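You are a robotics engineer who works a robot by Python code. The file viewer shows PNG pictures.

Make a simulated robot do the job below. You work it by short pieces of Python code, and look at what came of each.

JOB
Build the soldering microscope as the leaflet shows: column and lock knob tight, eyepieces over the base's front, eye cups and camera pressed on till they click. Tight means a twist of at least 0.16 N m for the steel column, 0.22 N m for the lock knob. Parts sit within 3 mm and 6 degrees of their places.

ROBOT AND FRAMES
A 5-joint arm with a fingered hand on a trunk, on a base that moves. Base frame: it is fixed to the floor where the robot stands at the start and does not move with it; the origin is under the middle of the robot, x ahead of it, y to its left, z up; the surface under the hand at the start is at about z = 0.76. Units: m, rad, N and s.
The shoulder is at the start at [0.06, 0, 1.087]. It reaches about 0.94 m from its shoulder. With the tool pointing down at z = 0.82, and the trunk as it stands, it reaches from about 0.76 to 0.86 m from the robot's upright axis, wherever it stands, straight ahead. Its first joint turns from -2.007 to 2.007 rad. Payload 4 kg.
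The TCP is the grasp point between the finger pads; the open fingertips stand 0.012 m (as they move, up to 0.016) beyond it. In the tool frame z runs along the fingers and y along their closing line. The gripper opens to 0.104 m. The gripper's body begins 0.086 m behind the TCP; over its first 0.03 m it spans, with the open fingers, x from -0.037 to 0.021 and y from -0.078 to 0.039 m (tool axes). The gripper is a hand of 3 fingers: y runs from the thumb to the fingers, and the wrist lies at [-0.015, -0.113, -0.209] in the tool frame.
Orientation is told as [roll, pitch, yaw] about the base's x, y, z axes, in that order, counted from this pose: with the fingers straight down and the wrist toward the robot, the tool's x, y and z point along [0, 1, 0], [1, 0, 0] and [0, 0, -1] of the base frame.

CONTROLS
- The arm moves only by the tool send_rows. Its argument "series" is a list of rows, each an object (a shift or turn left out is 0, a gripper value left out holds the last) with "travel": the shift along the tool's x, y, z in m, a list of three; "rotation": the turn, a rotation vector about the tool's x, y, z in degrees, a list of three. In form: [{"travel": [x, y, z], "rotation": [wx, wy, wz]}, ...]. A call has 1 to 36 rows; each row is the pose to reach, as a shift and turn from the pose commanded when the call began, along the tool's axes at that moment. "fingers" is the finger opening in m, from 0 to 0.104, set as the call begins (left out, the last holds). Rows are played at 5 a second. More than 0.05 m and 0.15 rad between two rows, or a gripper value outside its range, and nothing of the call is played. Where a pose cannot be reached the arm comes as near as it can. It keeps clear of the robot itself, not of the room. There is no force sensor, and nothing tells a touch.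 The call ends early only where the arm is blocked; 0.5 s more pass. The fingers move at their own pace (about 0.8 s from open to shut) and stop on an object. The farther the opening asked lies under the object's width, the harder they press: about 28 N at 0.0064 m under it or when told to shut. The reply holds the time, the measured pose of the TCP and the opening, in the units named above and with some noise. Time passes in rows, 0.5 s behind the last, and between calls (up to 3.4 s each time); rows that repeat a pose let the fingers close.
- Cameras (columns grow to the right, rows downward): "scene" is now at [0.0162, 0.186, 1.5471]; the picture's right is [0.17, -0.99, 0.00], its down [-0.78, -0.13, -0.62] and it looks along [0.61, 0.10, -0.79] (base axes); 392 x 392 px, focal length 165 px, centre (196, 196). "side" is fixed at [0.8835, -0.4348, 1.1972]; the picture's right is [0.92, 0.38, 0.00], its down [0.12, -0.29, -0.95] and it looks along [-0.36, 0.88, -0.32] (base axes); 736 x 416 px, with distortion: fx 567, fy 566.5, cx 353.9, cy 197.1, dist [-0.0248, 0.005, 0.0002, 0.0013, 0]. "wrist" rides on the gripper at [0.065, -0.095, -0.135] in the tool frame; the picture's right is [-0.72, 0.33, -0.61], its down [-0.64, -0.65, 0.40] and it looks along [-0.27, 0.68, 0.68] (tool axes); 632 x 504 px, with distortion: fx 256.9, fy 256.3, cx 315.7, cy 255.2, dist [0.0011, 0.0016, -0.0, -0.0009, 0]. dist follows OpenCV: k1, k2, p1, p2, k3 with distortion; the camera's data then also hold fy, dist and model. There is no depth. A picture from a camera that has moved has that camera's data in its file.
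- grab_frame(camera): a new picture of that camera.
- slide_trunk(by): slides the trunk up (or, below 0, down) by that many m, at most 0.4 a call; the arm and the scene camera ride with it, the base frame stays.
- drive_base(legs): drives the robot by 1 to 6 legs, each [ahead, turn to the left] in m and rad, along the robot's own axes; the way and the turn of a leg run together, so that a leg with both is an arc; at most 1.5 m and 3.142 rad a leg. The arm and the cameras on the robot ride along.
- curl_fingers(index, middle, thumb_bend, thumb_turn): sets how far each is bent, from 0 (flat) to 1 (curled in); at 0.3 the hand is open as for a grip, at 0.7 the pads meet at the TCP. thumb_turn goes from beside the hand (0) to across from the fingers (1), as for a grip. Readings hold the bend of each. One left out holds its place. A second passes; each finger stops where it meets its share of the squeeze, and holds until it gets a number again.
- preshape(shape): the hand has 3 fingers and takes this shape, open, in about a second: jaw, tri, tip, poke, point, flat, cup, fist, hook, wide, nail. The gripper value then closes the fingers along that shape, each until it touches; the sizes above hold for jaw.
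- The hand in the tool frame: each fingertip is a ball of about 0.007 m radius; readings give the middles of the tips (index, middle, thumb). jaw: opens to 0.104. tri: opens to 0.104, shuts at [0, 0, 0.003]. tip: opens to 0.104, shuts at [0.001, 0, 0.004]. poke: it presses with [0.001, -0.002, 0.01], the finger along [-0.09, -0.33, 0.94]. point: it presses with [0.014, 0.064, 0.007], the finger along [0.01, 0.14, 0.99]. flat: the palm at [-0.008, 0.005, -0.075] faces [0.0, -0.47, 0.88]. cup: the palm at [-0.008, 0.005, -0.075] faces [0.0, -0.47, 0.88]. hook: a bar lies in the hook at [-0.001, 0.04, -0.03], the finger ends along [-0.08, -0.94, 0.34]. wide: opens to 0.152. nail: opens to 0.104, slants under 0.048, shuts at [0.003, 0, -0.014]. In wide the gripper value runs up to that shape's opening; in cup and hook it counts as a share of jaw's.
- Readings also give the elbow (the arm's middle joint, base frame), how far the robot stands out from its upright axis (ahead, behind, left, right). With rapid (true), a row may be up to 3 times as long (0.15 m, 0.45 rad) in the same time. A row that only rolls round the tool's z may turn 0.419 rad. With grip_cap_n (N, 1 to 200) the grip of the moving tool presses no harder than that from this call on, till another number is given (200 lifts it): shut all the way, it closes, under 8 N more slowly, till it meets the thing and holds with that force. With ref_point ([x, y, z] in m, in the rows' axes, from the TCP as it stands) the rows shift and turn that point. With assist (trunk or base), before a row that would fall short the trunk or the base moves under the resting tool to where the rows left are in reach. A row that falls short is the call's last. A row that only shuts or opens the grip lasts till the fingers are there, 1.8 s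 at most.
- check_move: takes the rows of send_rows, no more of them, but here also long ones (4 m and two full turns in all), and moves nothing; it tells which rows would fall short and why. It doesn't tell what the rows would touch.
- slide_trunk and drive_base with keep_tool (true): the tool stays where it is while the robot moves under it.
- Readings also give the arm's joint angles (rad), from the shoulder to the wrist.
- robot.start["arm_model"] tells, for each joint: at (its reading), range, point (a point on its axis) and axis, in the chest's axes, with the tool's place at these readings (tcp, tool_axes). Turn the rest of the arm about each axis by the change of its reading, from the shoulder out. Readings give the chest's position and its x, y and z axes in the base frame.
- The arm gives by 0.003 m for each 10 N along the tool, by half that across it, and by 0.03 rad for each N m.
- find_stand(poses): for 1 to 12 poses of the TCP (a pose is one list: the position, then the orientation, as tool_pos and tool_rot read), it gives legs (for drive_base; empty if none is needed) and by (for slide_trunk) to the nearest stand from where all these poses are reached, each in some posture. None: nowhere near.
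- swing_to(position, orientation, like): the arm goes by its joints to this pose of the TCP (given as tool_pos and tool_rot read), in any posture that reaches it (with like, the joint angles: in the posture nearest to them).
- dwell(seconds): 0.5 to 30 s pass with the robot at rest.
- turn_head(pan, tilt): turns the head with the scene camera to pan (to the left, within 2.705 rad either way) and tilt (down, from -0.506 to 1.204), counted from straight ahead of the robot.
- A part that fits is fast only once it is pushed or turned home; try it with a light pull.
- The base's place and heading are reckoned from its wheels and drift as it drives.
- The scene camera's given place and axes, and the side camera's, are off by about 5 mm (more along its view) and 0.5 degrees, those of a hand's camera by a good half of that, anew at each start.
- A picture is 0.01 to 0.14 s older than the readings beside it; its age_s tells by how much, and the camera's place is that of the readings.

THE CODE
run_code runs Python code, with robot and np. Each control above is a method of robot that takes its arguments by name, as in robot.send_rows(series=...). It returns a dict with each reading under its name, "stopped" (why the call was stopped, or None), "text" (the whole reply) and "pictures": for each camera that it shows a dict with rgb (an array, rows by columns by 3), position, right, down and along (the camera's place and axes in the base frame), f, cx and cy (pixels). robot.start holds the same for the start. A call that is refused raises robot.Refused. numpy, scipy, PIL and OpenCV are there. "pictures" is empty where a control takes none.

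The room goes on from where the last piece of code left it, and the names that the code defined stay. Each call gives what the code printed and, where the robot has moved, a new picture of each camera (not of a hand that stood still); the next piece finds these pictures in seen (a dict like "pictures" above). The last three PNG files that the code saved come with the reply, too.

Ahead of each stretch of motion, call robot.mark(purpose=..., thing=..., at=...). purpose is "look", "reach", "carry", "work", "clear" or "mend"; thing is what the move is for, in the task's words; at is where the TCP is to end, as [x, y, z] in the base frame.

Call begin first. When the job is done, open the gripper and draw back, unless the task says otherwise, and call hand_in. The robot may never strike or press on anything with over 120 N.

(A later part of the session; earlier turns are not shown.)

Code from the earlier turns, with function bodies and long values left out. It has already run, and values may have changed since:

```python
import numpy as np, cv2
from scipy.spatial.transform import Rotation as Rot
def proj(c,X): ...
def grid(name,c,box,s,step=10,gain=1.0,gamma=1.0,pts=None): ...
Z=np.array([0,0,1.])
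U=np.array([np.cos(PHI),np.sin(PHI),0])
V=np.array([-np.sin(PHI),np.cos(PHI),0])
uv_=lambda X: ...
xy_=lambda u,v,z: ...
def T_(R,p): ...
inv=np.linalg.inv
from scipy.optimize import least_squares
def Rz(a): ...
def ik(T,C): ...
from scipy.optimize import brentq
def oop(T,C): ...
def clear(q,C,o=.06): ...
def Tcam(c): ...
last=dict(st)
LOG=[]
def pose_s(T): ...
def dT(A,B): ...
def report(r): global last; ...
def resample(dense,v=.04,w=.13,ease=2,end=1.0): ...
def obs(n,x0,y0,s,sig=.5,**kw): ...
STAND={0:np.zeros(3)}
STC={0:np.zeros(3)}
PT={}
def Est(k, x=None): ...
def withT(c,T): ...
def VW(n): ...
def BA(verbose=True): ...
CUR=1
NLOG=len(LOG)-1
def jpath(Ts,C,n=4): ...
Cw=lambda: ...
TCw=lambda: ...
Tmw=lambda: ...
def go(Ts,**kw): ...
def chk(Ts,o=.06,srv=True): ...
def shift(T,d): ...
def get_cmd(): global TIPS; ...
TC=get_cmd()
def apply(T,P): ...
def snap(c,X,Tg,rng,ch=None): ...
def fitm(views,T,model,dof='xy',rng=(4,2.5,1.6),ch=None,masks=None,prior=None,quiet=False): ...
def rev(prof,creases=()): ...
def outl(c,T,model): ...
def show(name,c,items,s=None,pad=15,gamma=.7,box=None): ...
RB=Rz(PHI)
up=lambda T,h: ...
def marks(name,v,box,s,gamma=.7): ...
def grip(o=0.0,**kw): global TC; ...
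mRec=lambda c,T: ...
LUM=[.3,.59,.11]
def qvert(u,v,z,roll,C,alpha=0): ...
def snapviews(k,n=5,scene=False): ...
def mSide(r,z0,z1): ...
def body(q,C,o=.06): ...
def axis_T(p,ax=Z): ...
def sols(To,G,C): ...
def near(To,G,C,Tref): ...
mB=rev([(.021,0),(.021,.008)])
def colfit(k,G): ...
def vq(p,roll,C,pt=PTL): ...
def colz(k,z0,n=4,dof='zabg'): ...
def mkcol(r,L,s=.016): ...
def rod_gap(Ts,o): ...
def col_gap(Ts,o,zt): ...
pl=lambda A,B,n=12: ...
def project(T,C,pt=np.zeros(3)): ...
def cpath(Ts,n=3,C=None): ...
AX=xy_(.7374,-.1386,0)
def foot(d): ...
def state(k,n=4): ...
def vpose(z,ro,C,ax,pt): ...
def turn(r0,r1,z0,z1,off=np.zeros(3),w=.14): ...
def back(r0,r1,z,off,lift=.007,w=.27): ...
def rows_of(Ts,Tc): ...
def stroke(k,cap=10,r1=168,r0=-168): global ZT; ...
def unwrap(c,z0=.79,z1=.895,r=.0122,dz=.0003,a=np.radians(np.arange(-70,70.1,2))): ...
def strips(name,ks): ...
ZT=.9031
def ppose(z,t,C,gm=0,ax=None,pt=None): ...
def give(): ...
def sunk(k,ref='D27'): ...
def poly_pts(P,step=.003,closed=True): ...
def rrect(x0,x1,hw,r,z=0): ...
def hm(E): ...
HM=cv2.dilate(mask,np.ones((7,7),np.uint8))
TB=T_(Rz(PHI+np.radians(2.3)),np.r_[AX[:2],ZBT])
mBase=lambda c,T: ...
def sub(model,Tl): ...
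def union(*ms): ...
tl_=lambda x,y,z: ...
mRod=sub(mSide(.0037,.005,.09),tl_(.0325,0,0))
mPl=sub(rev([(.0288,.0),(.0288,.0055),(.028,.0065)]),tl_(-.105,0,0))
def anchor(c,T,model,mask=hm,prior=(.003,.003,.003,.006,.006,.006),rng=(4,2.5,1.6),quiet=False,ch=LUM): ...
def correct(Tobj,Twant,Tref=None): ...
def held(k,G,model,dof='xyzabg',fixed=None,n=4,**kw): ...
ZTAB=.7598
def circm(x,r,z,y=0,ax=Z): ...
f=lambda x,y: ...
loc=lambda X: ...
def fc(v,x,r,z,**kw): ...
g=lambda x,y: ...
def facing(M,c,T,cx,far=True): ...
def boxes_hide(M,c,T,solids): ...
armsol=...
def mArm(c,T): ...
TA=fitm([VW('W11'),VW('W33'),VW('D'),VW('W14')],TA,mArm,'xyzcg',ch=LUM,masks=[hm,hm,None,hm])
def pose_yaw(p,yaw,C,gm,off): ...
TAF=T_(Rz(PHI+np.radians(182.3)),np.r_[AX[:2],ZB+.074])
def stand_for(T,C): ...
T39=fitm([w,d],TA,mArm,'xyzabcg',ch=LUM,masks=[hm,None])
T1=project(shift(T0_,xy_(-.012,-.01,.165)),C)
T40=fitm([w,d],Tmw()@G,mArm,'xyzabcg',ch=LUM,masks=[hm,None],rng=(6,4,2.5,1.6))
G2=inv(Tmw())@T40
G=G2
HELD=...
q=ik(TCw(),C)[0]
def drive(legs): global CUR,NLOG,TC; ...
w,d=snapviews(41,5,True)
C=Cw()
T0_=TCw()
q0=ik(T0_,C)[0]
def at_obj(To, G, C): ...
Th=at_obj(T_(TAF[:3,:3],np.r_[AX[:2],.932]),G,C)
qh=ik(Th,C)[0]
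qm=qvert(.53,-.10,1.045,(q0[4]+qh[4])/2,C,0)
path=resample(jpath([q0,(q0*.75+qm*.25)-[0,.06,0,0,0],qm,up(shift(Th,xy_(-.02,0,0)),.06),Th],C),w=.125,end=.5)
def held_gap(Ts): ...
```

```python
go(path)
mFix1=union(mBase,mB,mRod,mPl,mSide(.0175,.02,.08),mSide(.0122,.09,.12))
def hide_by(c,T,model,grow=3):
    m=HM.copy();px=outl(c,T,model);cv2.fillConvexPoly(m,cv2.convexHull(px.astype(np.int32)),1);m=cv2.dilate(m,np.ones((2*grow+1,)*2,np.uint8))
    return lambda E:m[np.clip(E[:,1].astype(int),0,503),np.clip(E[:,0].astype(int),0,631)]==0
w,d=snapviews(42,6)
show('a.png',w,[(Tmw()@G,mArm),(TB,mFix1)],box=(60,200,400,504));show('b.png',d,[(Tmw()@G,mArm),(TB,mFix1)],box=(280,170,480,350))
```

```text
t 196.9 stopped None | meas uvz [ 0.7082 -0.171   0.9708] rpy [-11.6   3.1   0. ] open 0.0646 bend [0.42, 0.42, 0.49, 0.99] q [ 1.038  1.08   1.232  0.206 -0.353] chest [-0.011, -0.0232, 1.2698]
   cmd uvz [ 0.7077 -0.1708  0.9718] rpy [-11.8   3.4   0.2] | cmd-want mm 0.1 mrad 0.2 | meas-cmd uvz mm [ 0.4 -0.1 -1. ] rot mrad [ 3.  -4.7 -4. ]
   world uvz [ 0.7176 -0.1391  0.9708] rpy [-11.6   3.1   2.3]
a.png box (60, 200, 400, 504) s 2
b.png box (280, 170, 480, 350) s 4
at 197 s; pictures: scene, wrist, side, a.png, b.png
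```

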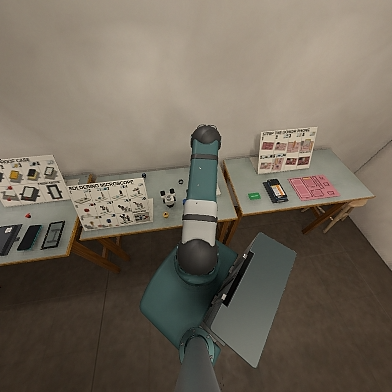

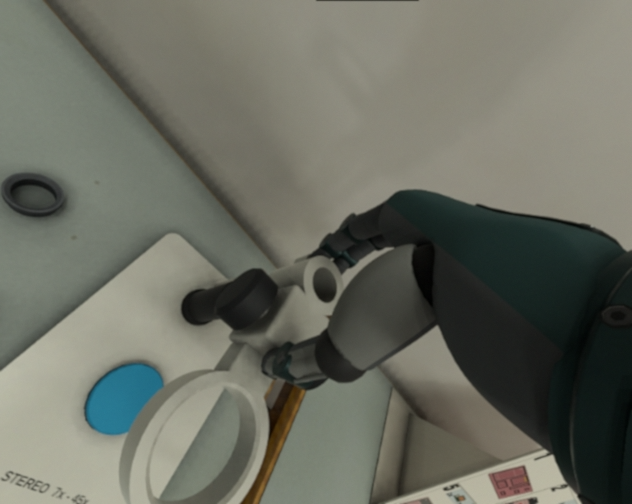

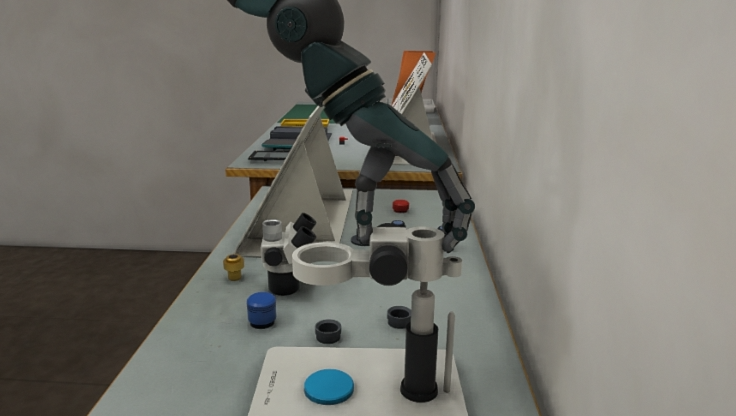

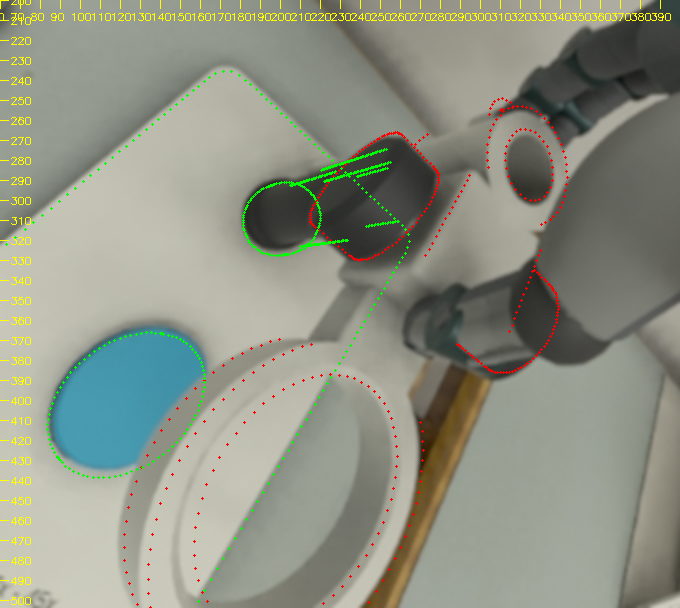

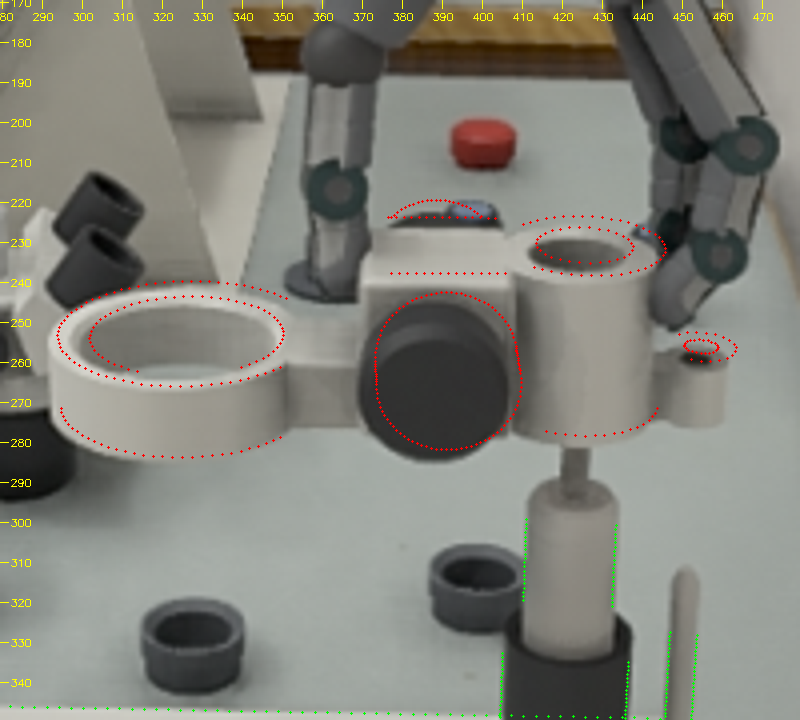

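```python
mCup=rev([(.0163,0),(.0163,.009),(.0178,.009),(.0178,.0165)])
TC2=fitm([VW('D'),VW('W0'),VW('W38'),VW('W33')],T_(RB,np.r_[PT['cup2'][:2],ZTAB]),mCup,'xyzg',ch=LUM)
TC1=fitm([VW('D'),VW('W0'),VW('W38'),VW('W40')],T_(RB,np.r_[PT['cup1'][:2],ZTAB]),mCup,'xyzg',ch=LUM)
mFix2=union(mBase,mB,mPl,mSide(.0175,.012,.04),sub(mCup,inv(TB)@TC2))
mk=hide_by(w,Tmw()@G,mArm,4)
w2,E=anchor(w,TB,mFix2,mask=mk,prior=(.01,.01,.002,.004,.004,.012),rng=(7,4,2.5,1.6));Tt=E@Tmw();print('seen-read',np.round(1000*uv_(Tt[:3,3]-Tmw()[:3,3]),1),Rot.from_matrix(E[:3,:3]).as_rotvec())
T42=fitm([w2,d],Tt@G,mArm,'xyzabcg',ch=LUM,masks=[hm,None],rng=(7,4,2.5,1.6))
def arm_rep(T): print('bore vs axis',np.round(1000*uv_(T[:3,3]-np.r_[AX[:2],ZT]),1),'yaw %.1f'%(np.degrees(np.arctan2(*uv_(T[:3,0])[[1,0]]))%360),'eye vs rod',np.round(1000*uv_(apply(T,[-.032,0,0])-PT['rod']),1))
arm_rep(T42);print(inv(Tt)@T42,G)
show('a.png',w2,[(T42,mArm),(TB,mFix2)],box=(0,160,360,504));show('b.png',d,[(T42,mArm)],pad=20);show('c.png',VW('W38'),[(TC2,mCup)])
```

```text
fit xyzg moved [ 0.6 -0.2  0.4] bias [0.49 0.49 0.53 0.76] med res 0.12 n [126, 114, 65, 86] -> uvz [0.7161 0.0401 0.7602] axis [0. 0. 1.]
fit xyzg moved [ 0.2 -0.7  0.5] bias [0.53 0.61 0.31 0.28] med res 0.20 n [125, 109, 56, 92] -> uvz [ 0.616  -0.0063  0.7603] axis [0. 0. 1.]
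fit xyzabc moved [ 1.8  0.2 -0.1  9.7 -0.2  3.4] bias [-0.] med res 0.20 n [273] -> uvz [ 0.7423 -0.1177  0.9824] axis [-0.   -0.01  1.  ]
seen-read [-1.9 -0.3  0.3] [-0.0093 -0.0029 -0.0034]
fit xyzabcg moved [ -0.6  -1.9  -2.7 -13.4   2.7 -18.7] bias [0.41 0.15] med res 0.24 n [171, 401] -> uvz [ 0.7355 -0.1414  0.9287] axis [-0.001  0.02   1.   ]
bore vs axis [-1.9 -2.8 25.6] yaw 181.7 eye vs rod [-2.4 -3.3 49.6]
[[ 0.0191 -0.9815 -0.1907  0.0061]
 [-0.9985 -0.0088 -0.0549  0.022 ]
 [ 0.0522  0.1915 -0.9801  0.0408]
 [ 0.      0.      0.      1.    ]] [[ 0.0016 -0.979  -0.2038  0.0073]
 [-0.9982  0.0105 -0.0584  0.0225]
 [ 0.0593  0.2035 -0.9773  0.0377]
 [ 0.      0.      0.      1.    ]]
a.png box (0, 160, 360, 504) s 2
b.png box (271, 202, 481, 305) s 4
c.png box (23, 125, 134, 219) s 8
at 197 s; pictures: a.png, b.png, c.png
```

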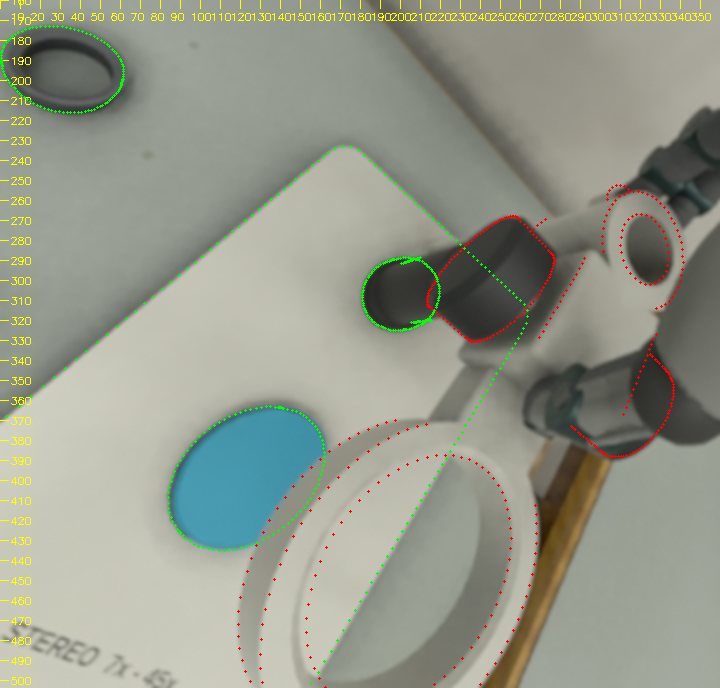

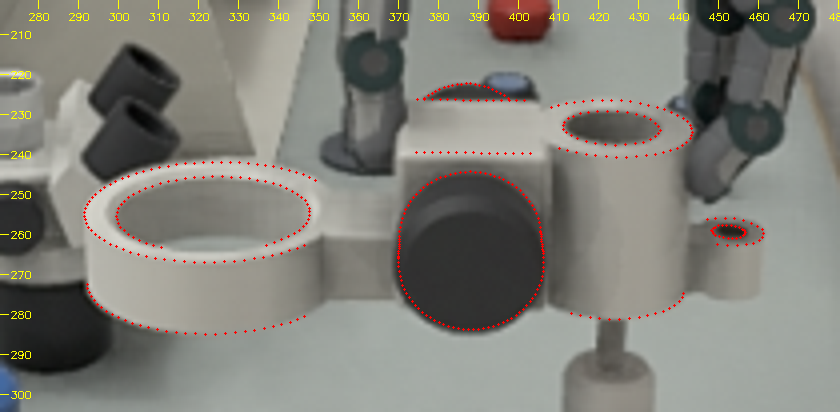

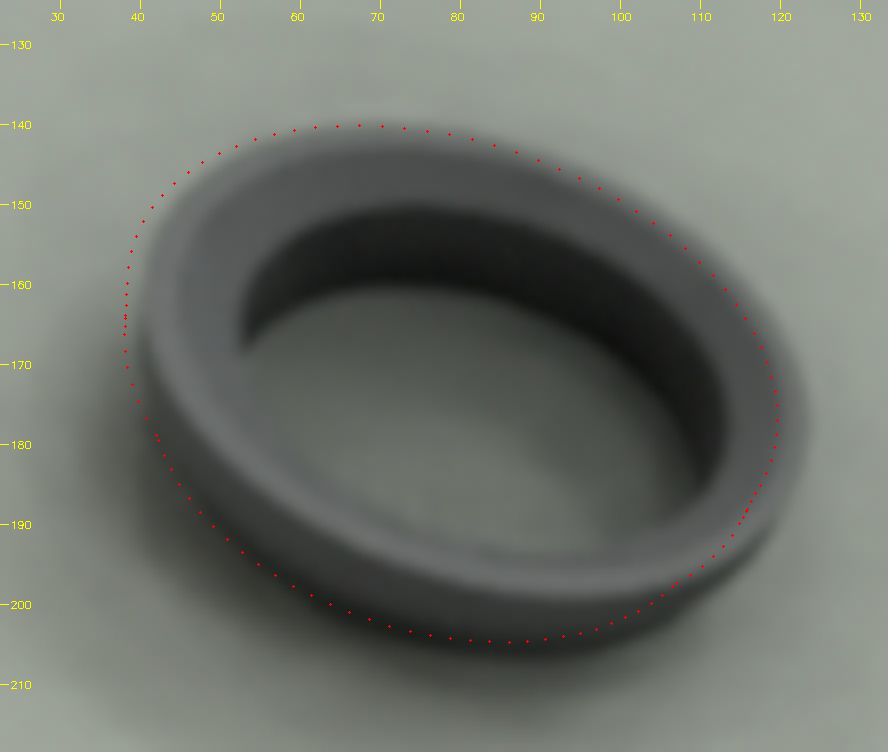

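```python
show('a.png',w2,[(T42,mArm)],box=(110,240,360,504),s=4,gamma=1.2)
grid('b.png',VW('W40'),(110,240,360,504),4,10,gamma=1.2)
```

```text
a.png box (110, 240, 360, 504) s 4
at 197 s; pictures: a.png, b.png
```

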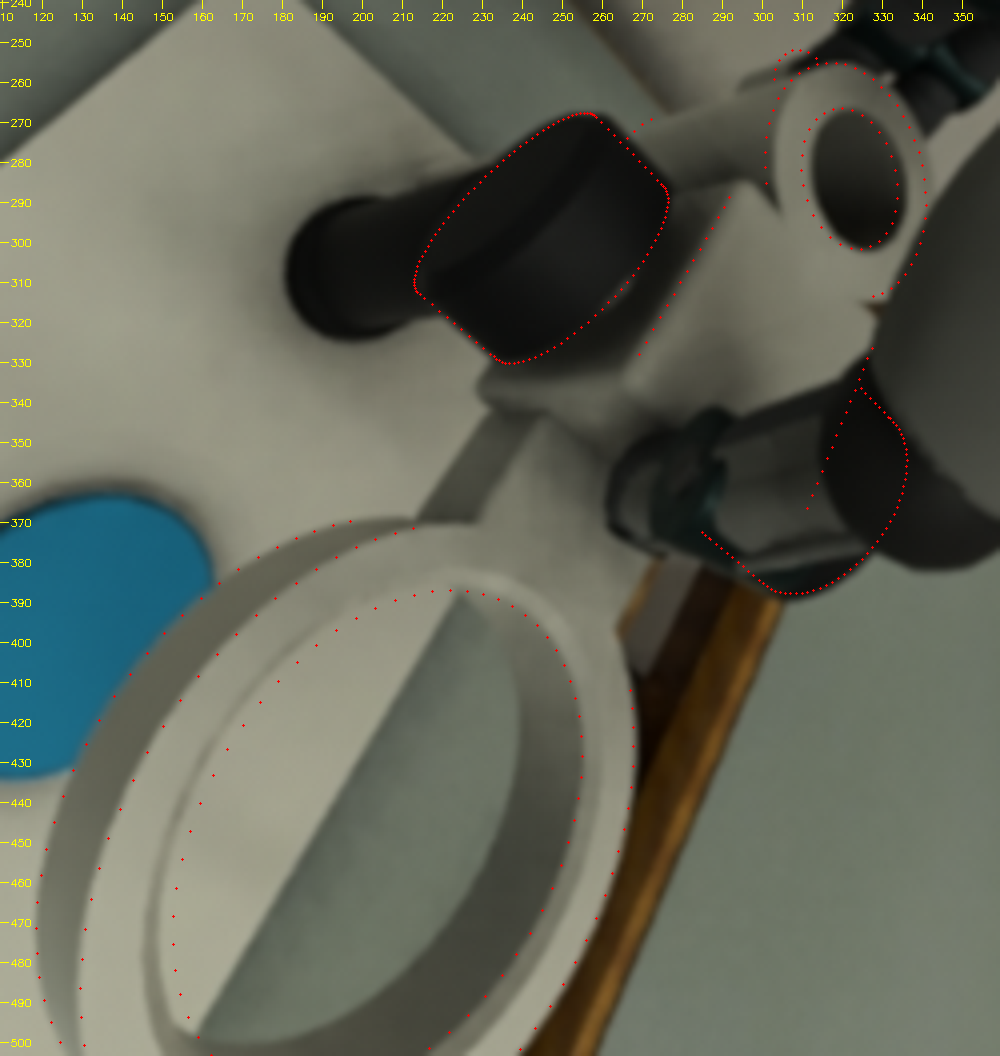

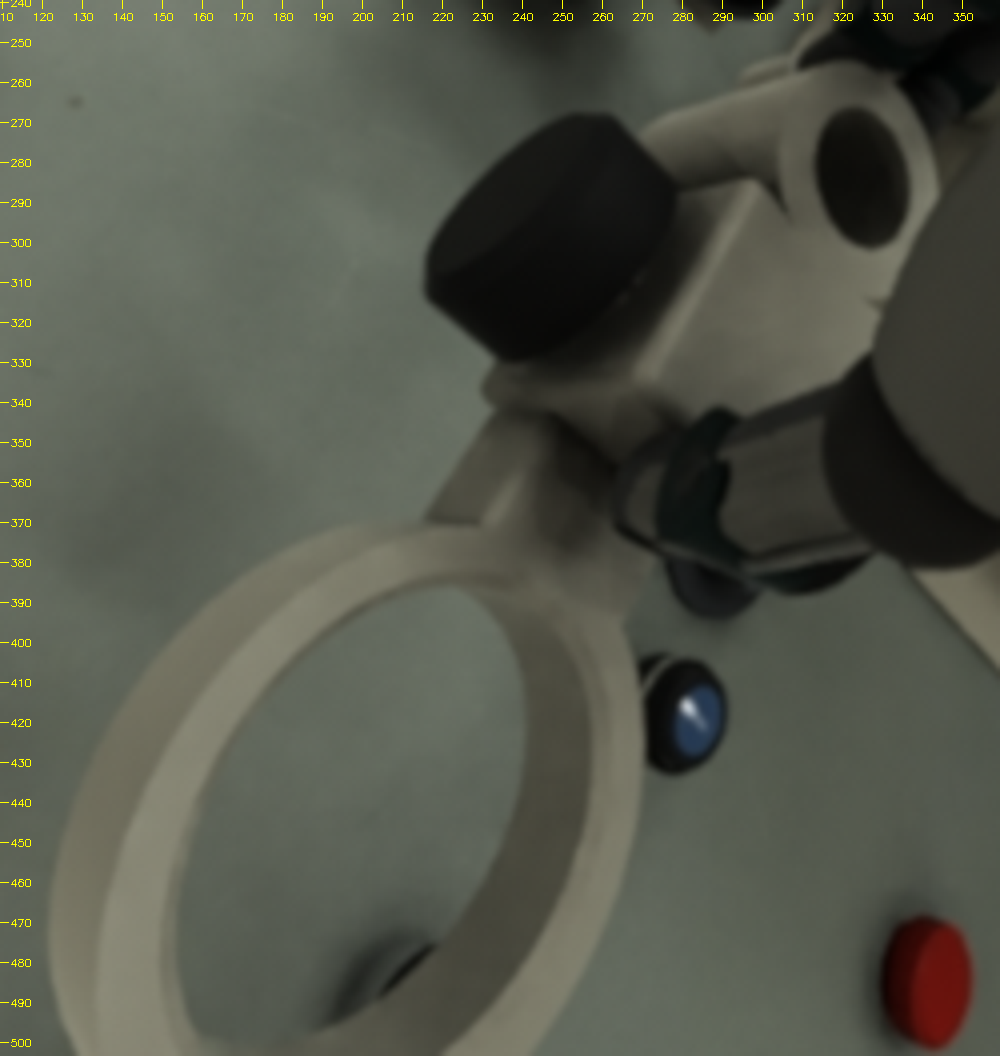

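```python
AP=dict(hb=.045,hr=.020,xr=.105,kx=.037,kz=.023,ky=.033)
def mArmC(c,T):
    hb,hr,xr=AP['hb'],AP['hr'],AP['xr']
    a=circm(0,.0211,hb);a=a[a[:,0]<.015];b=circm(xr,.0342,hr);b=b[b[:,0]>.078];e=circm(-.032,.0092,.016);e=e[e[:,0]<-.027]
    ri=facing(circm(xr,.0257,hr-.0015),c,T,[xr,0,0],True)
    M=[circm(0,.0126,hb),circm(0,.01261,hb),a,b,ri,e,circm(-.032,.0044,.016)]
    lo=facing(circm(0,.021,0),c,T,[0,0,0],False);M+=[lo[lo[:,0]<.012]];lo=facing(circm(xr,.0342,0),c,T,[xr,0,0],False);M+=[lo[lo[:,0]>.078]]
    M+=[facing(circm(xr,.0257,0),c,T,[xr,0,0],True),mSide(.021,.018,hb)(c,T)]
    return boxes_hide(np.vstack(M),c,T,armsol)
vs=[VW(k) for k in ('W11','W33','W38','D','D38')]
for hb in (.044,.045,.046):
    AP['hb']=hb;_=fitm(vs,TA,mArmC,'xyzcg',ch=LUM,masks=[hm,hm,hm,None,None])
for hb in (.044,.045,.046):
    AP['hb']=hb;T=fitm([w2,d],T42,mArmC,'xyzabcg',ch=LUM,masks=[hm,None]);arm_rep(T)
AP['hb']=.045;T42=fitm([w2,d],T42,mArmC,'xyzabcg',ch=LUM,masks=[hm,None])
show('a.png',w2,[(T42,mArmC)],box=(110,240,360,504),s=4,gamma=1.2);show('b.png',d,[(T42,mArmC)],pad=15)
```

```text
fit xyzcg moved [-0.1 -0.1  1.1 -2.8] bias [ 0.3   0.66 -0.29 -0.01  0.05] med res 0.26 n [151, 39, 199, 229, 236] -> uvz [0.6867 0.1851 0.7601] axis [0. 0. 1.]
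fit xyzcg moved [-0.1  0.1  0.6 -1.9] bias [ 0.19  0.68 -0.19 -0.01  0.02] med res 0.16 n [152, 41, 193, 260, 259] -> uvz [0.6867 0.1852 0.7596] axis [0. 0. 1.]
fit xyzcg moved [-0.1  0.2 -0.   0.4] bias [ 0.14  0.55 -0.12 -0.08 -0.05] med res 0.17 n [151, 39, 197, 259, 264] -> uvz [0.6868 0.1853 0.7591] axis [0. 0. 1.]
fit xyzabcg moved [-0.1  1.4 -0.  -9.2  2.6 14.6] bias [0.44 0.24] med res 0.24 n [113, 235] -> uvz [ 0.7354 -0.14    0.9287] axis [0.001 0.029 1.   ]
bore vs axis [-2.  -1.4 25.6] yaw 182.5 eye vs rod [-2.6 -1.5 49.5]
fit xyzabcg moved [-0.1  1.1 -0.3 -1.8  5.5 11.5] bias [0.58 0.1 ] med res 0.18 n [112, 281] -> uvz [ 0.7354 -0.1402  0.9284] axis [0.004 0.022 1.   ]
bore vs axis [-2.  -1.6 25.3] yaw 182.3 eye vs rod [-2.5 -1.8 49.1]
fit xyzabcg moved [-0.4  1.6 -1.2  3.2 13.3 16.2] bias [ 0.8  -0.08] med res 0.25 n [108, 287] -> uvz [ 0.7351 -0.1397  0.9275] axis [0.012 0.017 1.   ]
bore vs axis [-2.3 -1.1 24.4] yaw 182.6 eye vs rod [-2.8 -1.1 48. ]
fit xyzabcg moved [-0.1  1.1 -0.3 -1.8  5.5 11.5] bias [0.58 0.1 ] med res 0.18 n [112, 281] -> uvz [ 0.7354 -0.1402  0.9284] axis [0.004 0.022 1.   ]
a.png box (110, 240, 360, 504) s 4
b.png box (276, 211, 476, 299) s 4
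at 197 s; pictures: a.png, b.png
```

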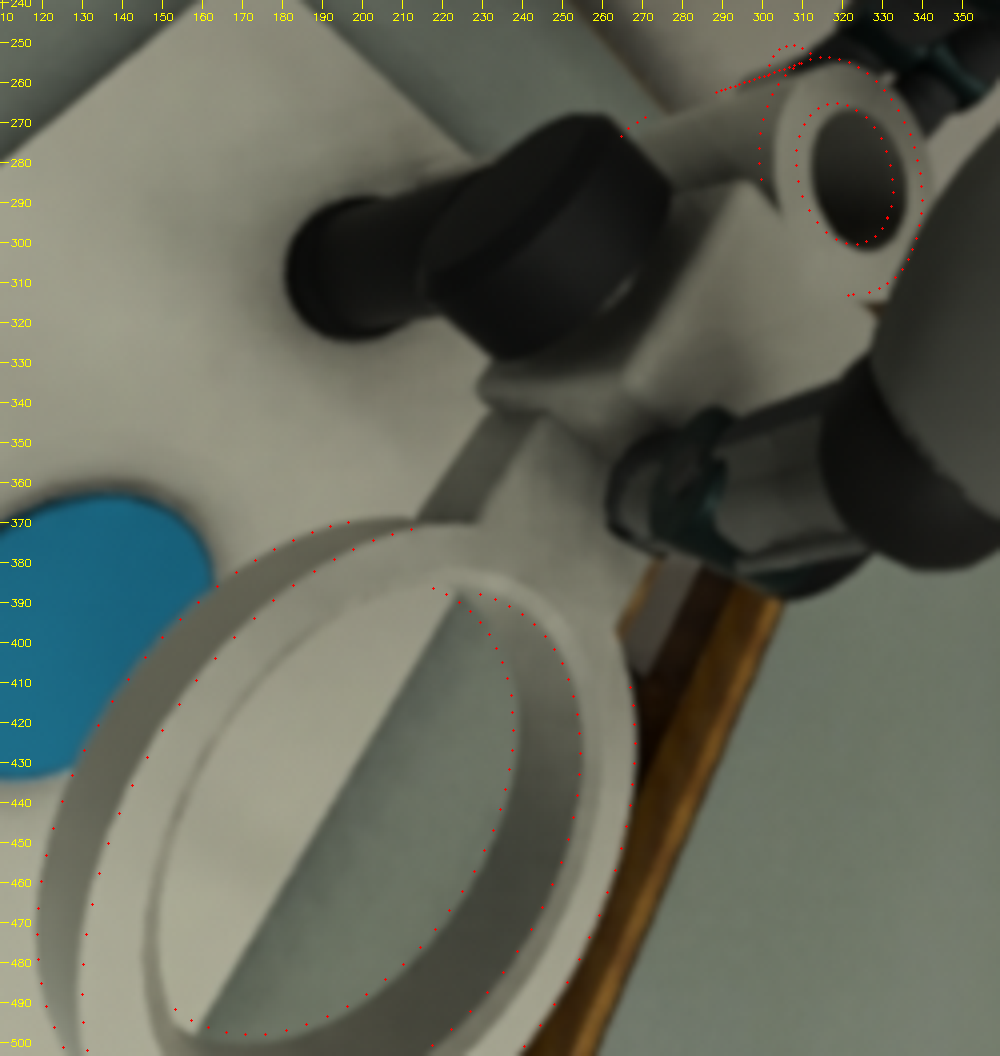

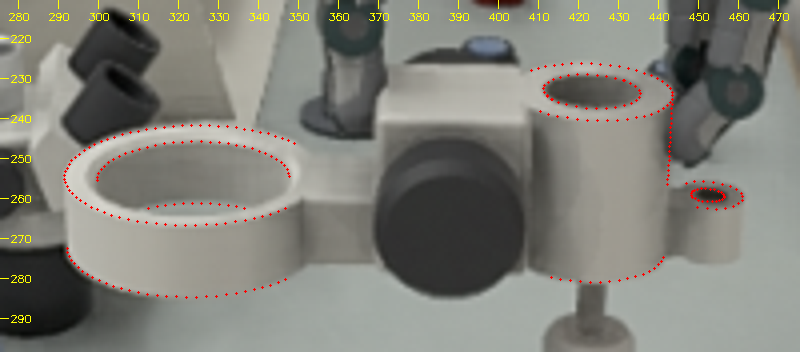

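```python
def joint(w,d,To,mo,Tf,mf,mask_o=hm,mask_f=hm,mask_d=None,rng=(5,3.5,2.5,1.6),pe=(.003,.003,.002,.005,.005,.005),po=(.01,.01,.01,.1,.1,.1),ch=LUM,wo=1.,wd=1.,lock=()):
    Bm=np.stack([U,V,Z],1);pc=apply(Tcam(w),[0,0,.17]);Tc_=Tcam(w)
    def D6(x,p): R=Rot.from_rotvec(Bm@x[3:]).as_matrix();return T_(R,p-R@p+Bm@x[:3])
    x=np.zeros(15);pr=np.r_[pe,po,.5,.5,.3]/1.
    for i in lock: pr[6+i]=1e-6
    for it,rg in enumerate(rng):
        cw=withT(w,D6(x[:6],pc)@Tc_);T=D6(x[6:12],To[:3,3])@To;dat=[]
        for c,Tx,m,mk,k,ww in ((cw,T,mo,mask_o,0,wo),(d,T,mo,mask_d,1,wd),(cw,Tf,mf,mask_f,2,1.)):
            M=m(c,Tx);X=apply(Tx,M[:,:3]);E,n,ok,g=snap(c,X,M[:,3:]@Tx[:3,:3].T,rg,ch)
            if mk is not None: ok&=mk(E)
            px=proj(c,X);sg=np.sign(((px-px.mean(0))*n).sum(1));g=ww*np.sqrt(np.minimum(g/max(4,np.median(g[ok])),1));dat.append((M[ok,:3],E[ok],(n*sg[:,None])[ok],g[ok]))
        def f(x,parts=False):
            cw=withT(w,D6(x[:6],pc)@Tc_);T=D6(x[6:12],To[:3,3])@To
            r=[g*(((proj(c,apply(Tx,M)).reshape(-1,2)-E)*n).sum(1)+x[12+k]) for k,((M,E,n,g),c,Tx) in enumerate(zip(dat,(cw,d,cw),(T,T,Tf)))]
            if parts: return r
            fs=.5+.3*(rg-1.6);r=np.concatenate(r);return np.r_[np.sign(r)*np.sqrt(2*fs*fs*(np.sqrt(1+(r/fs)**2)-1)),x/pr]
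        s=least_squares(f,x,x_scale=np.r_[[1e-3]*12,1,1,1]);x=s.x
    print('joint: cam',np.round(1000*x[:6],1),'obj',np.round(1000*x[6:12],1),'bias',np.round(x[12:],2),'res',[(len(r),round(float(np.median(abs(r))),2)) for r in f(x,True)])
    E=D6(x[:6],pc);T=D6(x[6:12],To[:3,3])@To;print('   obj',np.round(uv_(T[:3,3]),4),'axis',np.round(uv_(T[:3,2]),3));return T,withT(w,E@Tc_),E
T0f=fitm([w2],T42,mArmC,'xyzabc',ch=LUM,masks=[hm],rng=(6,4,2.5,1.6));arm_rep(T0f)
T42,w3,E=joint(w,d,T0f,mArmC,TB,mFix2,mask_f=mk,pe=(.006,.006,.003,.008,.008,.01));arm_rep(T42)
show('a.png',w3,[(T42,mArmC),(TB,mFix2)],box=(70,220,360,504),s=4,gamma=1.2);show('b.png',d,[(T42,mArmC)],pad=15)
```

```text
fit xyzabc moved [ -0.1   0.9   1.1 -14.5  -1.6   6.2] bias [-0.] med res 0.22 n [122] -> uvz [ 0.7353 -0.1393  0.9295] axis [0.002 0.036 0.999]
bore vs axis [-2.1 -0.7 26.4] yaw 182.7 eye vs rod [-2.7 -0.7 50.2]
joint: cam [-1.5 -2.5 -1.3  0.2  1.5 -2.8] obj [ 0.2 -1.5 -0.8 15.5  3.3 -3. ] bias [-0.26  0.04 -0.2 ] res [(123, 0.34), (273, 0.15), (278, 0.26)]
   obj [ 0.7355 -0.1408  0.9287] axis [0.006 0.021 1.   ]
bore vs axis [-1.9 -2.2 25.6] yaw 182.5 eye vs rod [-2.4 -2.2 49.3]
a.png box (70, 220, 360, 504) s 4
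b.png box (276, 211, 476, 299) s 4
at 197 s; pictures: a.png, b.png
```

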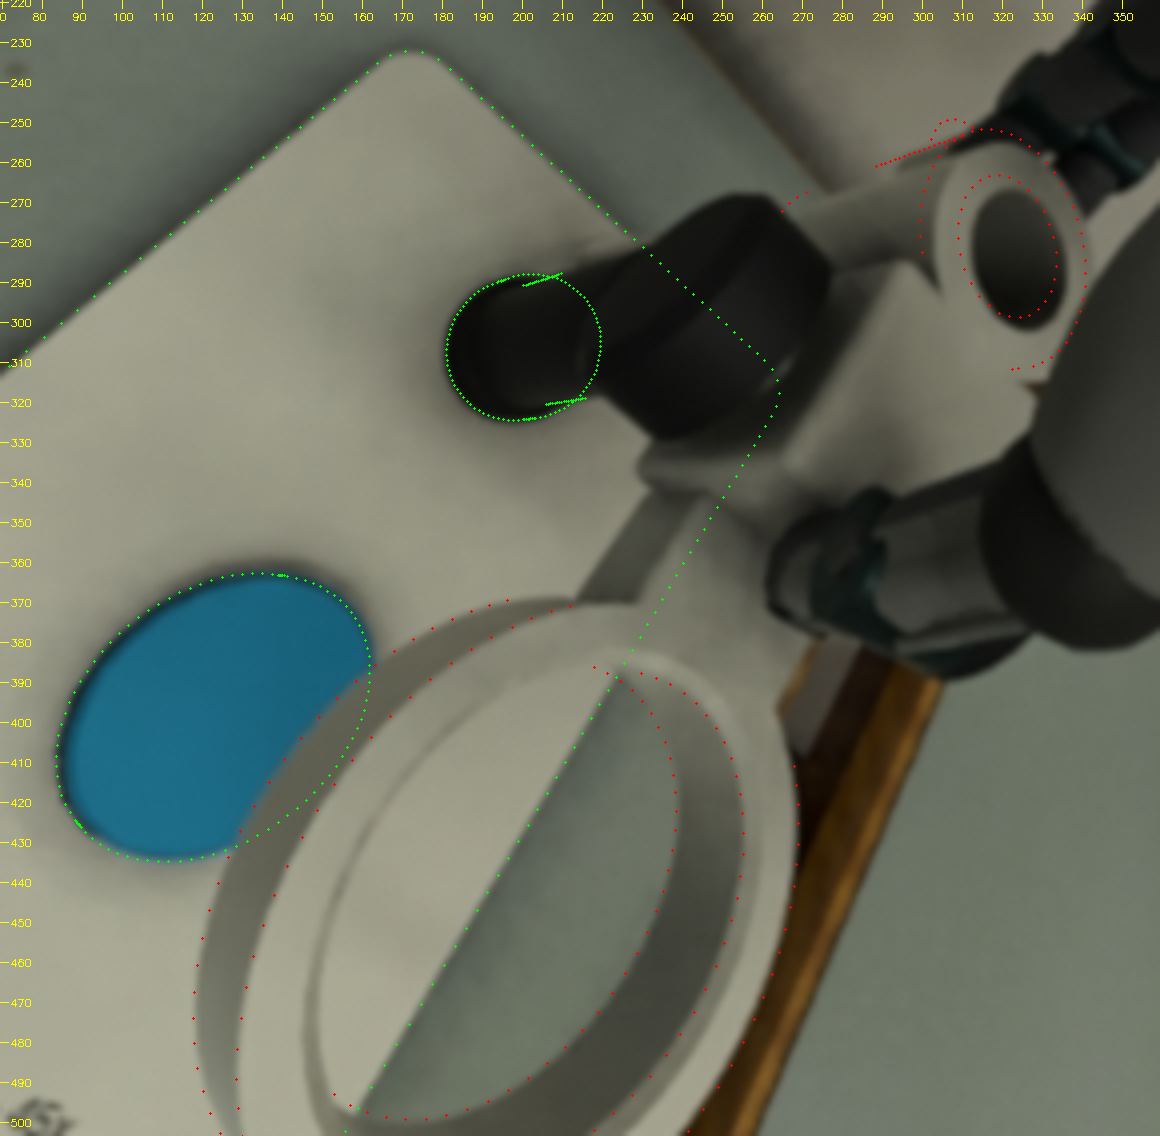

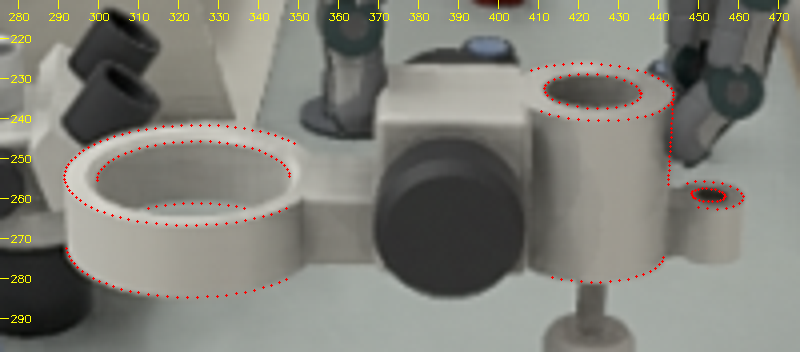

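```python
def mkmask(*polys):
    m=np.zeros((504,632),np.uint8)
    for p in polys: cv2.fillPoly(m,[np.array(p,np.int32)],1)
    return lambda E:m[np.clip(E[:,1].astype(int),0,503),np.clip(E[:,0].astype(int),0,631)]==0
hmA=mkmask([(256,365),(272,342),(325,325),(341,290),(343,275),(330,258),(285,266),(285,255),(325,228),(400,188),(632,230),(632,504),(540,504),(400,400),(300,398)])
T0f=fitm([w2],T42,mArmC,'xyzabc',ch=LUM,masks=[hmA],rng=(6,4,2.5,1.6));arm_rep(T0f)
T42,w3,E=joint(w,d,T0f,mArmC,TB,mFix2,mask_o=hmA,mask_f=mk,pe=(.006,.006,.003,.008,.008,.01));arm_rep(T42)
show('a.png',w3,[(T42,mArmC),(TB,mFix2)],box=(70,220,360,504),s=4,gamma=1.2);show('b.png',d,[(T42,mArmC)],pad=15)
```

```text
fit xyzabc moved [ -0.   -1.8   1.8 -10.   -7.6 -31.3] bias [-0.] med res 0.19 n [202] -> uvz [ 0.7355 -0.1426  0.9305] axis [-0.001  0.031  1.   ]
bore vs axis [-1.9 -4.  27.4] yaw 180.7 eye vs rod [-2.4 -5.  51.3]
joint: cam [-1.7 -1.9 -0.9 -2.3  0.6 -2.8] obj [ 0.1 -0.8 -0.7 10.3 -2.6  3.5] bias [-0.16  0.05 -0.16] res [(202, 0.19), (282, 0.11), (277, 0.27)]
   obj [ 0.7356 -0.1434  0.9297] axis [-0.004  0.021  1.   ]
bore vs axis [-1.8 -4.8 26.6] yaw 180.9 eye vs rod [-2.3 -5.8 50.7]
a.png box (70, 220, 360, 504) s 4
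b.png box (276, 211, 476, 299) s 4
at 197 s; pictures: a.png, b.png
```

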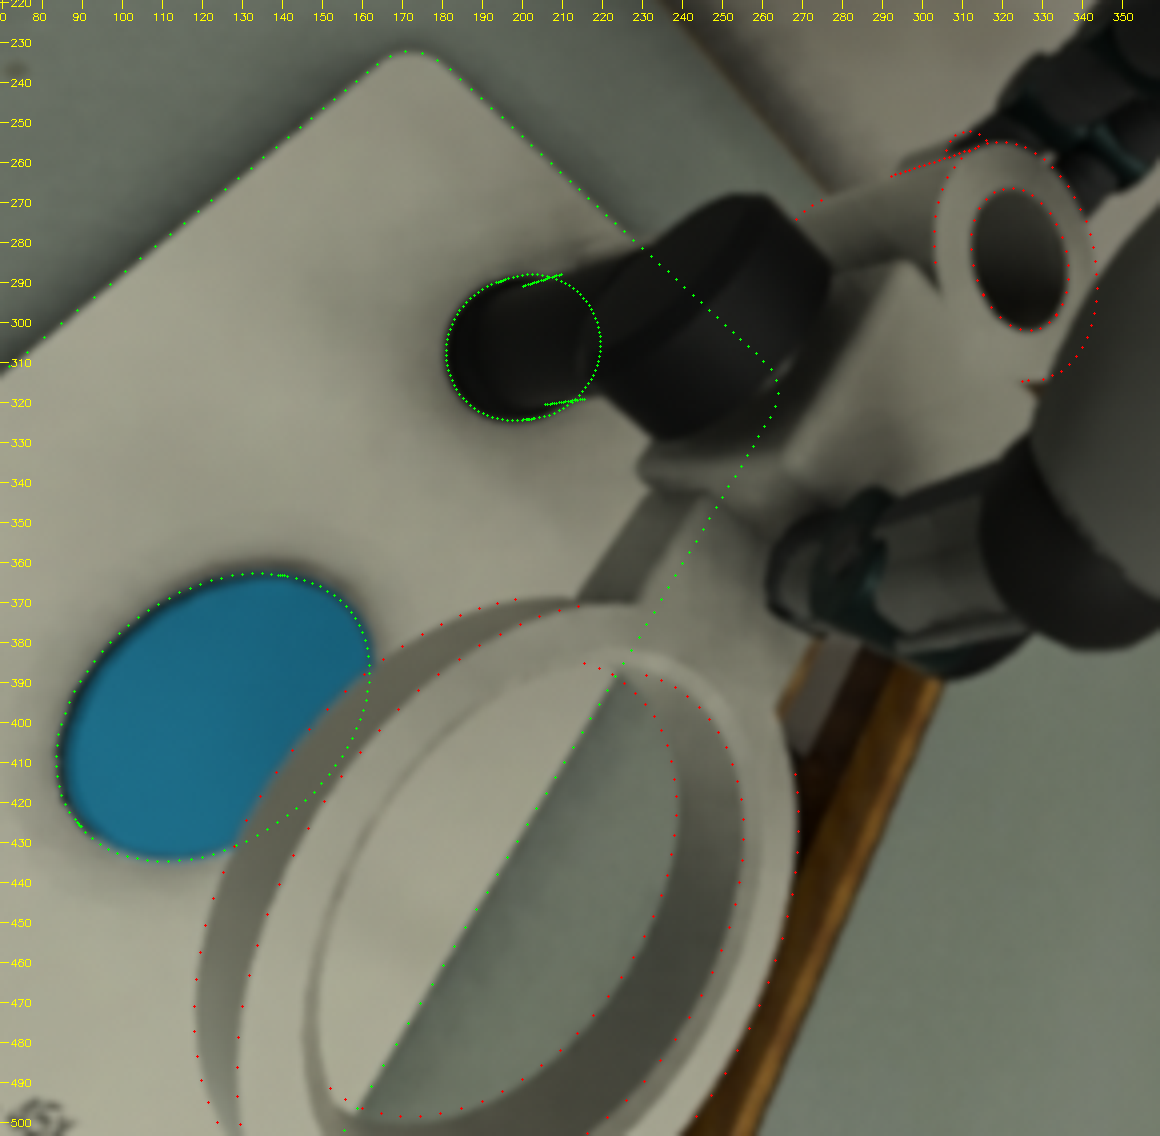

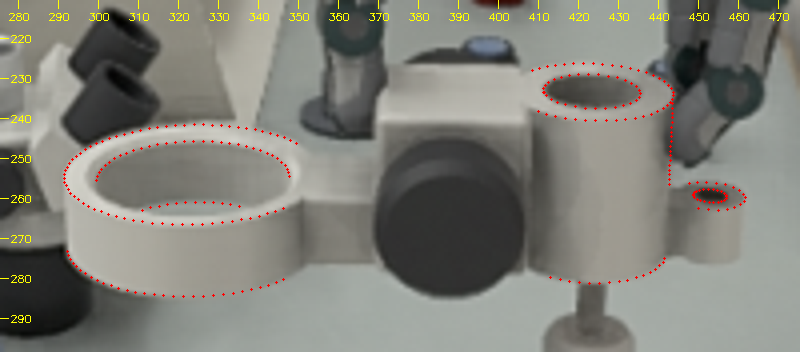

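```python
import inspect
arm_rep(T42);print(pose_s(TCw()),pose_s(Tmw()));print(TAF, uv_(TAF[:3,3]))
w=VW('W42');d=VW('D42')
show('a.png',d,[(T42,mArmC),(TB,mFix2)],pad=40)
grid('b.png',w,(0,0,632,504),2,50,gamma=.7)
print(last['text'])
```

```text
bore vs axis [-1.8 -4.8 26.6] yaw 180.9 eye vs rod [-2.3 -5.8 50.7]
uvz [ 0.7172 -0.139   0.9718] rpy [-11.8   3.4   2.6] uvz [ 0.7176 -0.1391  0.9708] rpy [-11.6   3.1   2.3]
[[-0.9348  0.3551  0.      0.7433]
 [-0.3551 -0.9348  0.      0.1025]
 [ 0.      0.      1.      0.8585]
 [ 0.      0.      0.      1.    ]] [ 0.7374 -0.1386  0.8585]
a.png box (202, 186, 512, 416) s 2
t: 196.9
tool_pos: [0.7268, 0.0639, 0.9713]
tool_rot: [-0.202, 0.054, 0.324]
opening: 0.0646
shape: jaw
bend: [0.42, 0.42, 0.49, 0.99]
fingertips: [[0.0065, 0.0433, 0.0037], [-0.0092, 0.0432, 0.0045], [0.0019, -0.0408, 0.0031]]
joint angles: [1.038, 1.08, 0.0, 1.232, 0.0, 0.206, -0.353]
elbow: [0.3332, 0.0441, 1.3981]
joints allow a turn about the tool's z of: [0.0, 0.0]
trunk travel left (down, up): [-0.784, 0.206]
robot x, y, heading: [-0.0105, -0.0248, 1.085]
stands out: [0.481, 0.286, 0.326, 0.67]
chest position: [-0.011, -0.0232, 1.2698]
chest axes: [[0.4683, 0.8836, -0.0003], [-0.8836, 0.4683, 0.0005], [0.0005, 0.0, 1.0]]
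head pan, tilt: [-0.949, 0.948]
at 197 s; pictures: a.png, b.png
```

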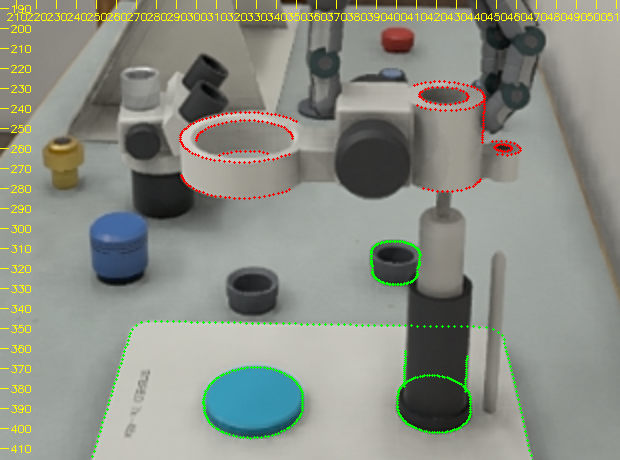

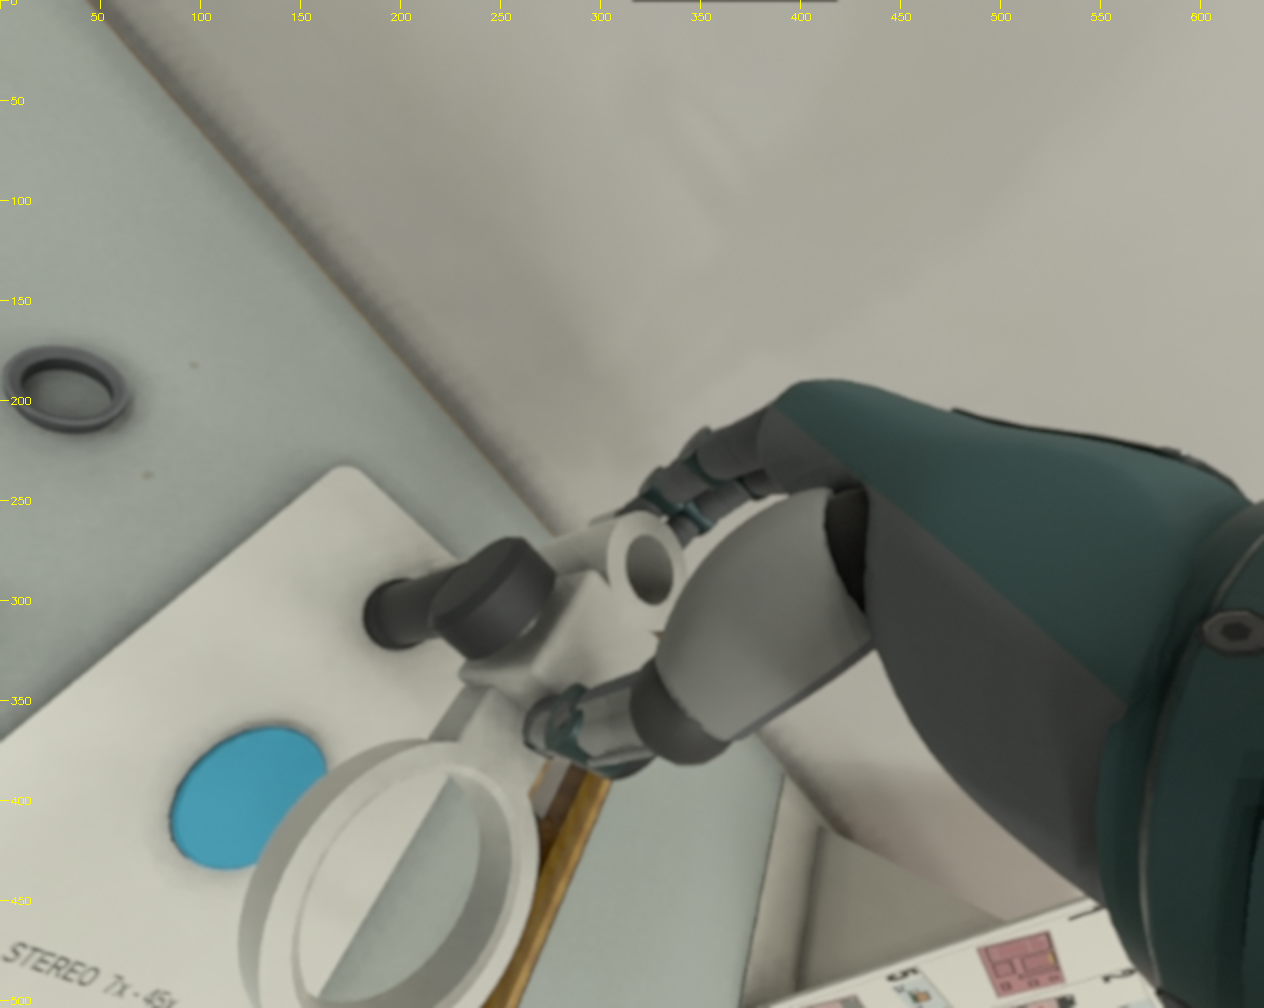

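```python
Gc=inv(TCw())@T42
Tw=T_(TAF[:3,:3],np.r_[AX[:2],ZT+.005])
Tn=at_obj(Tw,Gc,Cw());print(pose_s(Tn));arm_rep(Tn@Gc)
Tw2=T_(TAF[:3,:3],np.r_[AX[:2],.859]);Tn2=at_obj(Tw2,Gc,Cw());print(pose_s(Tn2));arm_rep(Tn2@Gc)
```

```text
yaw gives -2.6 deg
uvz [ 0.7192 -0.1347  0.9503] rpy [-10.6   3.5   1.4]
bore vs axis [0. 0. 5.] yaw 179.7 eye vs rod [-0.5 -1.6 28.9]
yaw gives -2.6 deg
uvz [ 0.7192 -0.1347  0.9012] rpy [-10.6   3.5   1.4]
bore vs axis [  0.    0.  -44.1] yaw 179.7 eye vs rod [ -0.5  -1.6 -20.2]
at 197 s; pictures: none, as the robot has not moved
```

```python
Tt=Tw2@inv(Gc)
dd,Cn=stand_for(Tt,Cw());print('base shift',dd)
# tilt needed for exact yaw
P=project(Tt,Cw(),pt=apply(Gc,[0,0,.02]));O=P@Gc;arm_rep(O);print('axis',np.round(uv_(O[:3,2]),4))
print('plate',np.round(uv_(apply(TB,[0,0,0])),4),'rod',np.round(uv_(PT['rod']),4),'AX',np.round(uv_(AX),4))
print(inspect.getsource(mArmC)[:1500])
d=VW('D42');grid('a.png',d,(400,215,470,335),8,10,gamma=.8)
```

```text
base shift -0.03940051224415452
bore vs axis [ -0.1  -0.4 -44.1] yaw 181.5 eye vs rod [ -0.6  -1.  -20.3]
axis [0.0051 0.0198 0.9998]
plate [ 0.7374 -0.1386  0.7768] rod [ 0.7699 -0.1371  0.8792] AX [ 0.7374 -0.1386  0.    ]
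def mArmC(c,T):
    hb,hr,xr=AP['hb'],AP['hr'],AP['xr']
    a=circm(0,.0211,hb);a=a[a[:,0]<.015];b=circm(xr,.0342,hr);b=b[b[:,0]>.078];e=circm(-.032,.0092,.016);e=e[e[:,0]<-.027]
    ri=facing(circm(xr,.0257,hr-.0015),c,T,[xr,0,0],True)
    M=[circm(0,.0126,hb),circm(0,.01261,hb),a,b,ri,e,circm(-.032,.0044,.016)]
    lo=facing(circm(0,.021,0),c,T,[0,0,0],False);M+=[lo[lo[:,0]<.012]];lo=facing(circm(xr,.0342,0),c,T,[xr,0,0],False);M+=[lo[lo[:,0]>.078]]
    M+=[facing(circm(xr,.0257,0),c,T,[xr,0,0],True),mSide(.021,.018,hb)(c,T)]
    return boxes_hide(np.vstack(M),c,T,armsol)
at 197 s; pictures: a.png
```

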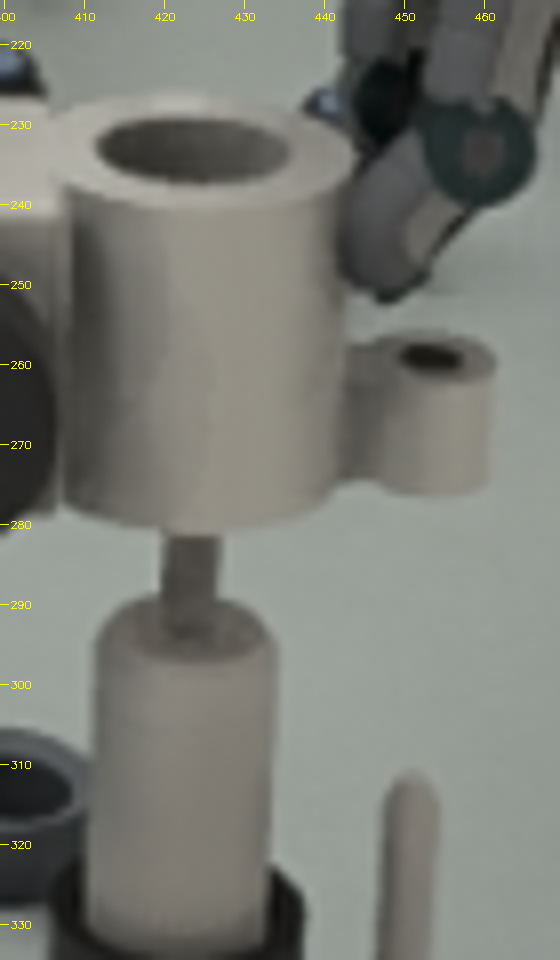

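```python
def armpose(z,Gc,dxy=np.zeros(3),pz=0.):
    return project(T_(TAF[:3,:3],np.r_[AX[:2],z]+dxy)@inv(Gc),Cw(),pt=apply(Gc,[0,0,pz]))
T1=armpose(ZT+.019,Gc);T2=armpose(ZT+.005,Gc);arm_rep(T2@Gc)
path=resample(cpath([TCw(),T1,T2]),v=.012,ease=1)
chk(path,.065)
robot.mark(purpose='carry',thing='focus arm',at=T2[:3,3].tolist())
go(path)
w,d=snapviews(43)
To=TCw()@Gc
T43,cw,E=joint(w,d,To,mArmC,TB,mFix2,mask_o=hmA,mask_f=hide_by(w,To,mArm,4),pe=(.006,.006,.003,.008,.008,.01));arm_rep(T43)
grid('a.png',d,(390,225,470,335),8,10,gamma=.8)
show('b.png',cw,[(T43,mArmC),(TB,mFix2)],box=(60,220,400,504),s=3)
```

```text
bore vs axis [0. 0. 5.] yaw 181.5 eye vs rod [-0.5 -0.6 28.8]
rows 3 leaflet 0.327 wall 0.094 oop 0.0000 limit 0.92 q4min 1.20
every row is in reach
t 198.0 stopped None | meas uvz [ 0.71   -0.166   0.9504] rpy [-11.5   3.9   0.8] open 0.0646 bend [0.42, 0.42, 0.48, 0.99] q [ 1.031  1.129  1.196  0.209 -0.36 ] chest [-0.011, -0.0232, 1.2698]
   cmd uvz [ 0.7099 -0.1664  0.9505] rpy [-11.7   3.9   0.8] | cmd-want mm 0.2 mrad 0.3 | meas-cmd uvz mm [ 0.1  0.4 -0.1] rot mrad [ 4.2 -0.1 -0.2]
   world uvz [ 0.7193 -0.1341  0.9504] rpy [-11.5   3.9   3.1]
joint: cam [-2.5 -2.4 -1.1 -3.6  2.9 -4. ] obj [-1.5 -0.3  0.7  0.5 12.1 22.6] bias [-0.16  0.05 -0.16] res [(200, 0.22), (290, 0.1), (274, 0.23)]
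   obj [ 0.7358 -0.139   0.9089] axis [0.017 0.019 1.   ]
bore vs axis [-1.6 -0.4  5.8] yaw 182.8 eye vs rod [-2.2 -0.3 29.2]
b.png box (60, 220, 400, 504) s 3
at 198 s; pictures: scene, wrist, side, a.png, b.png
```

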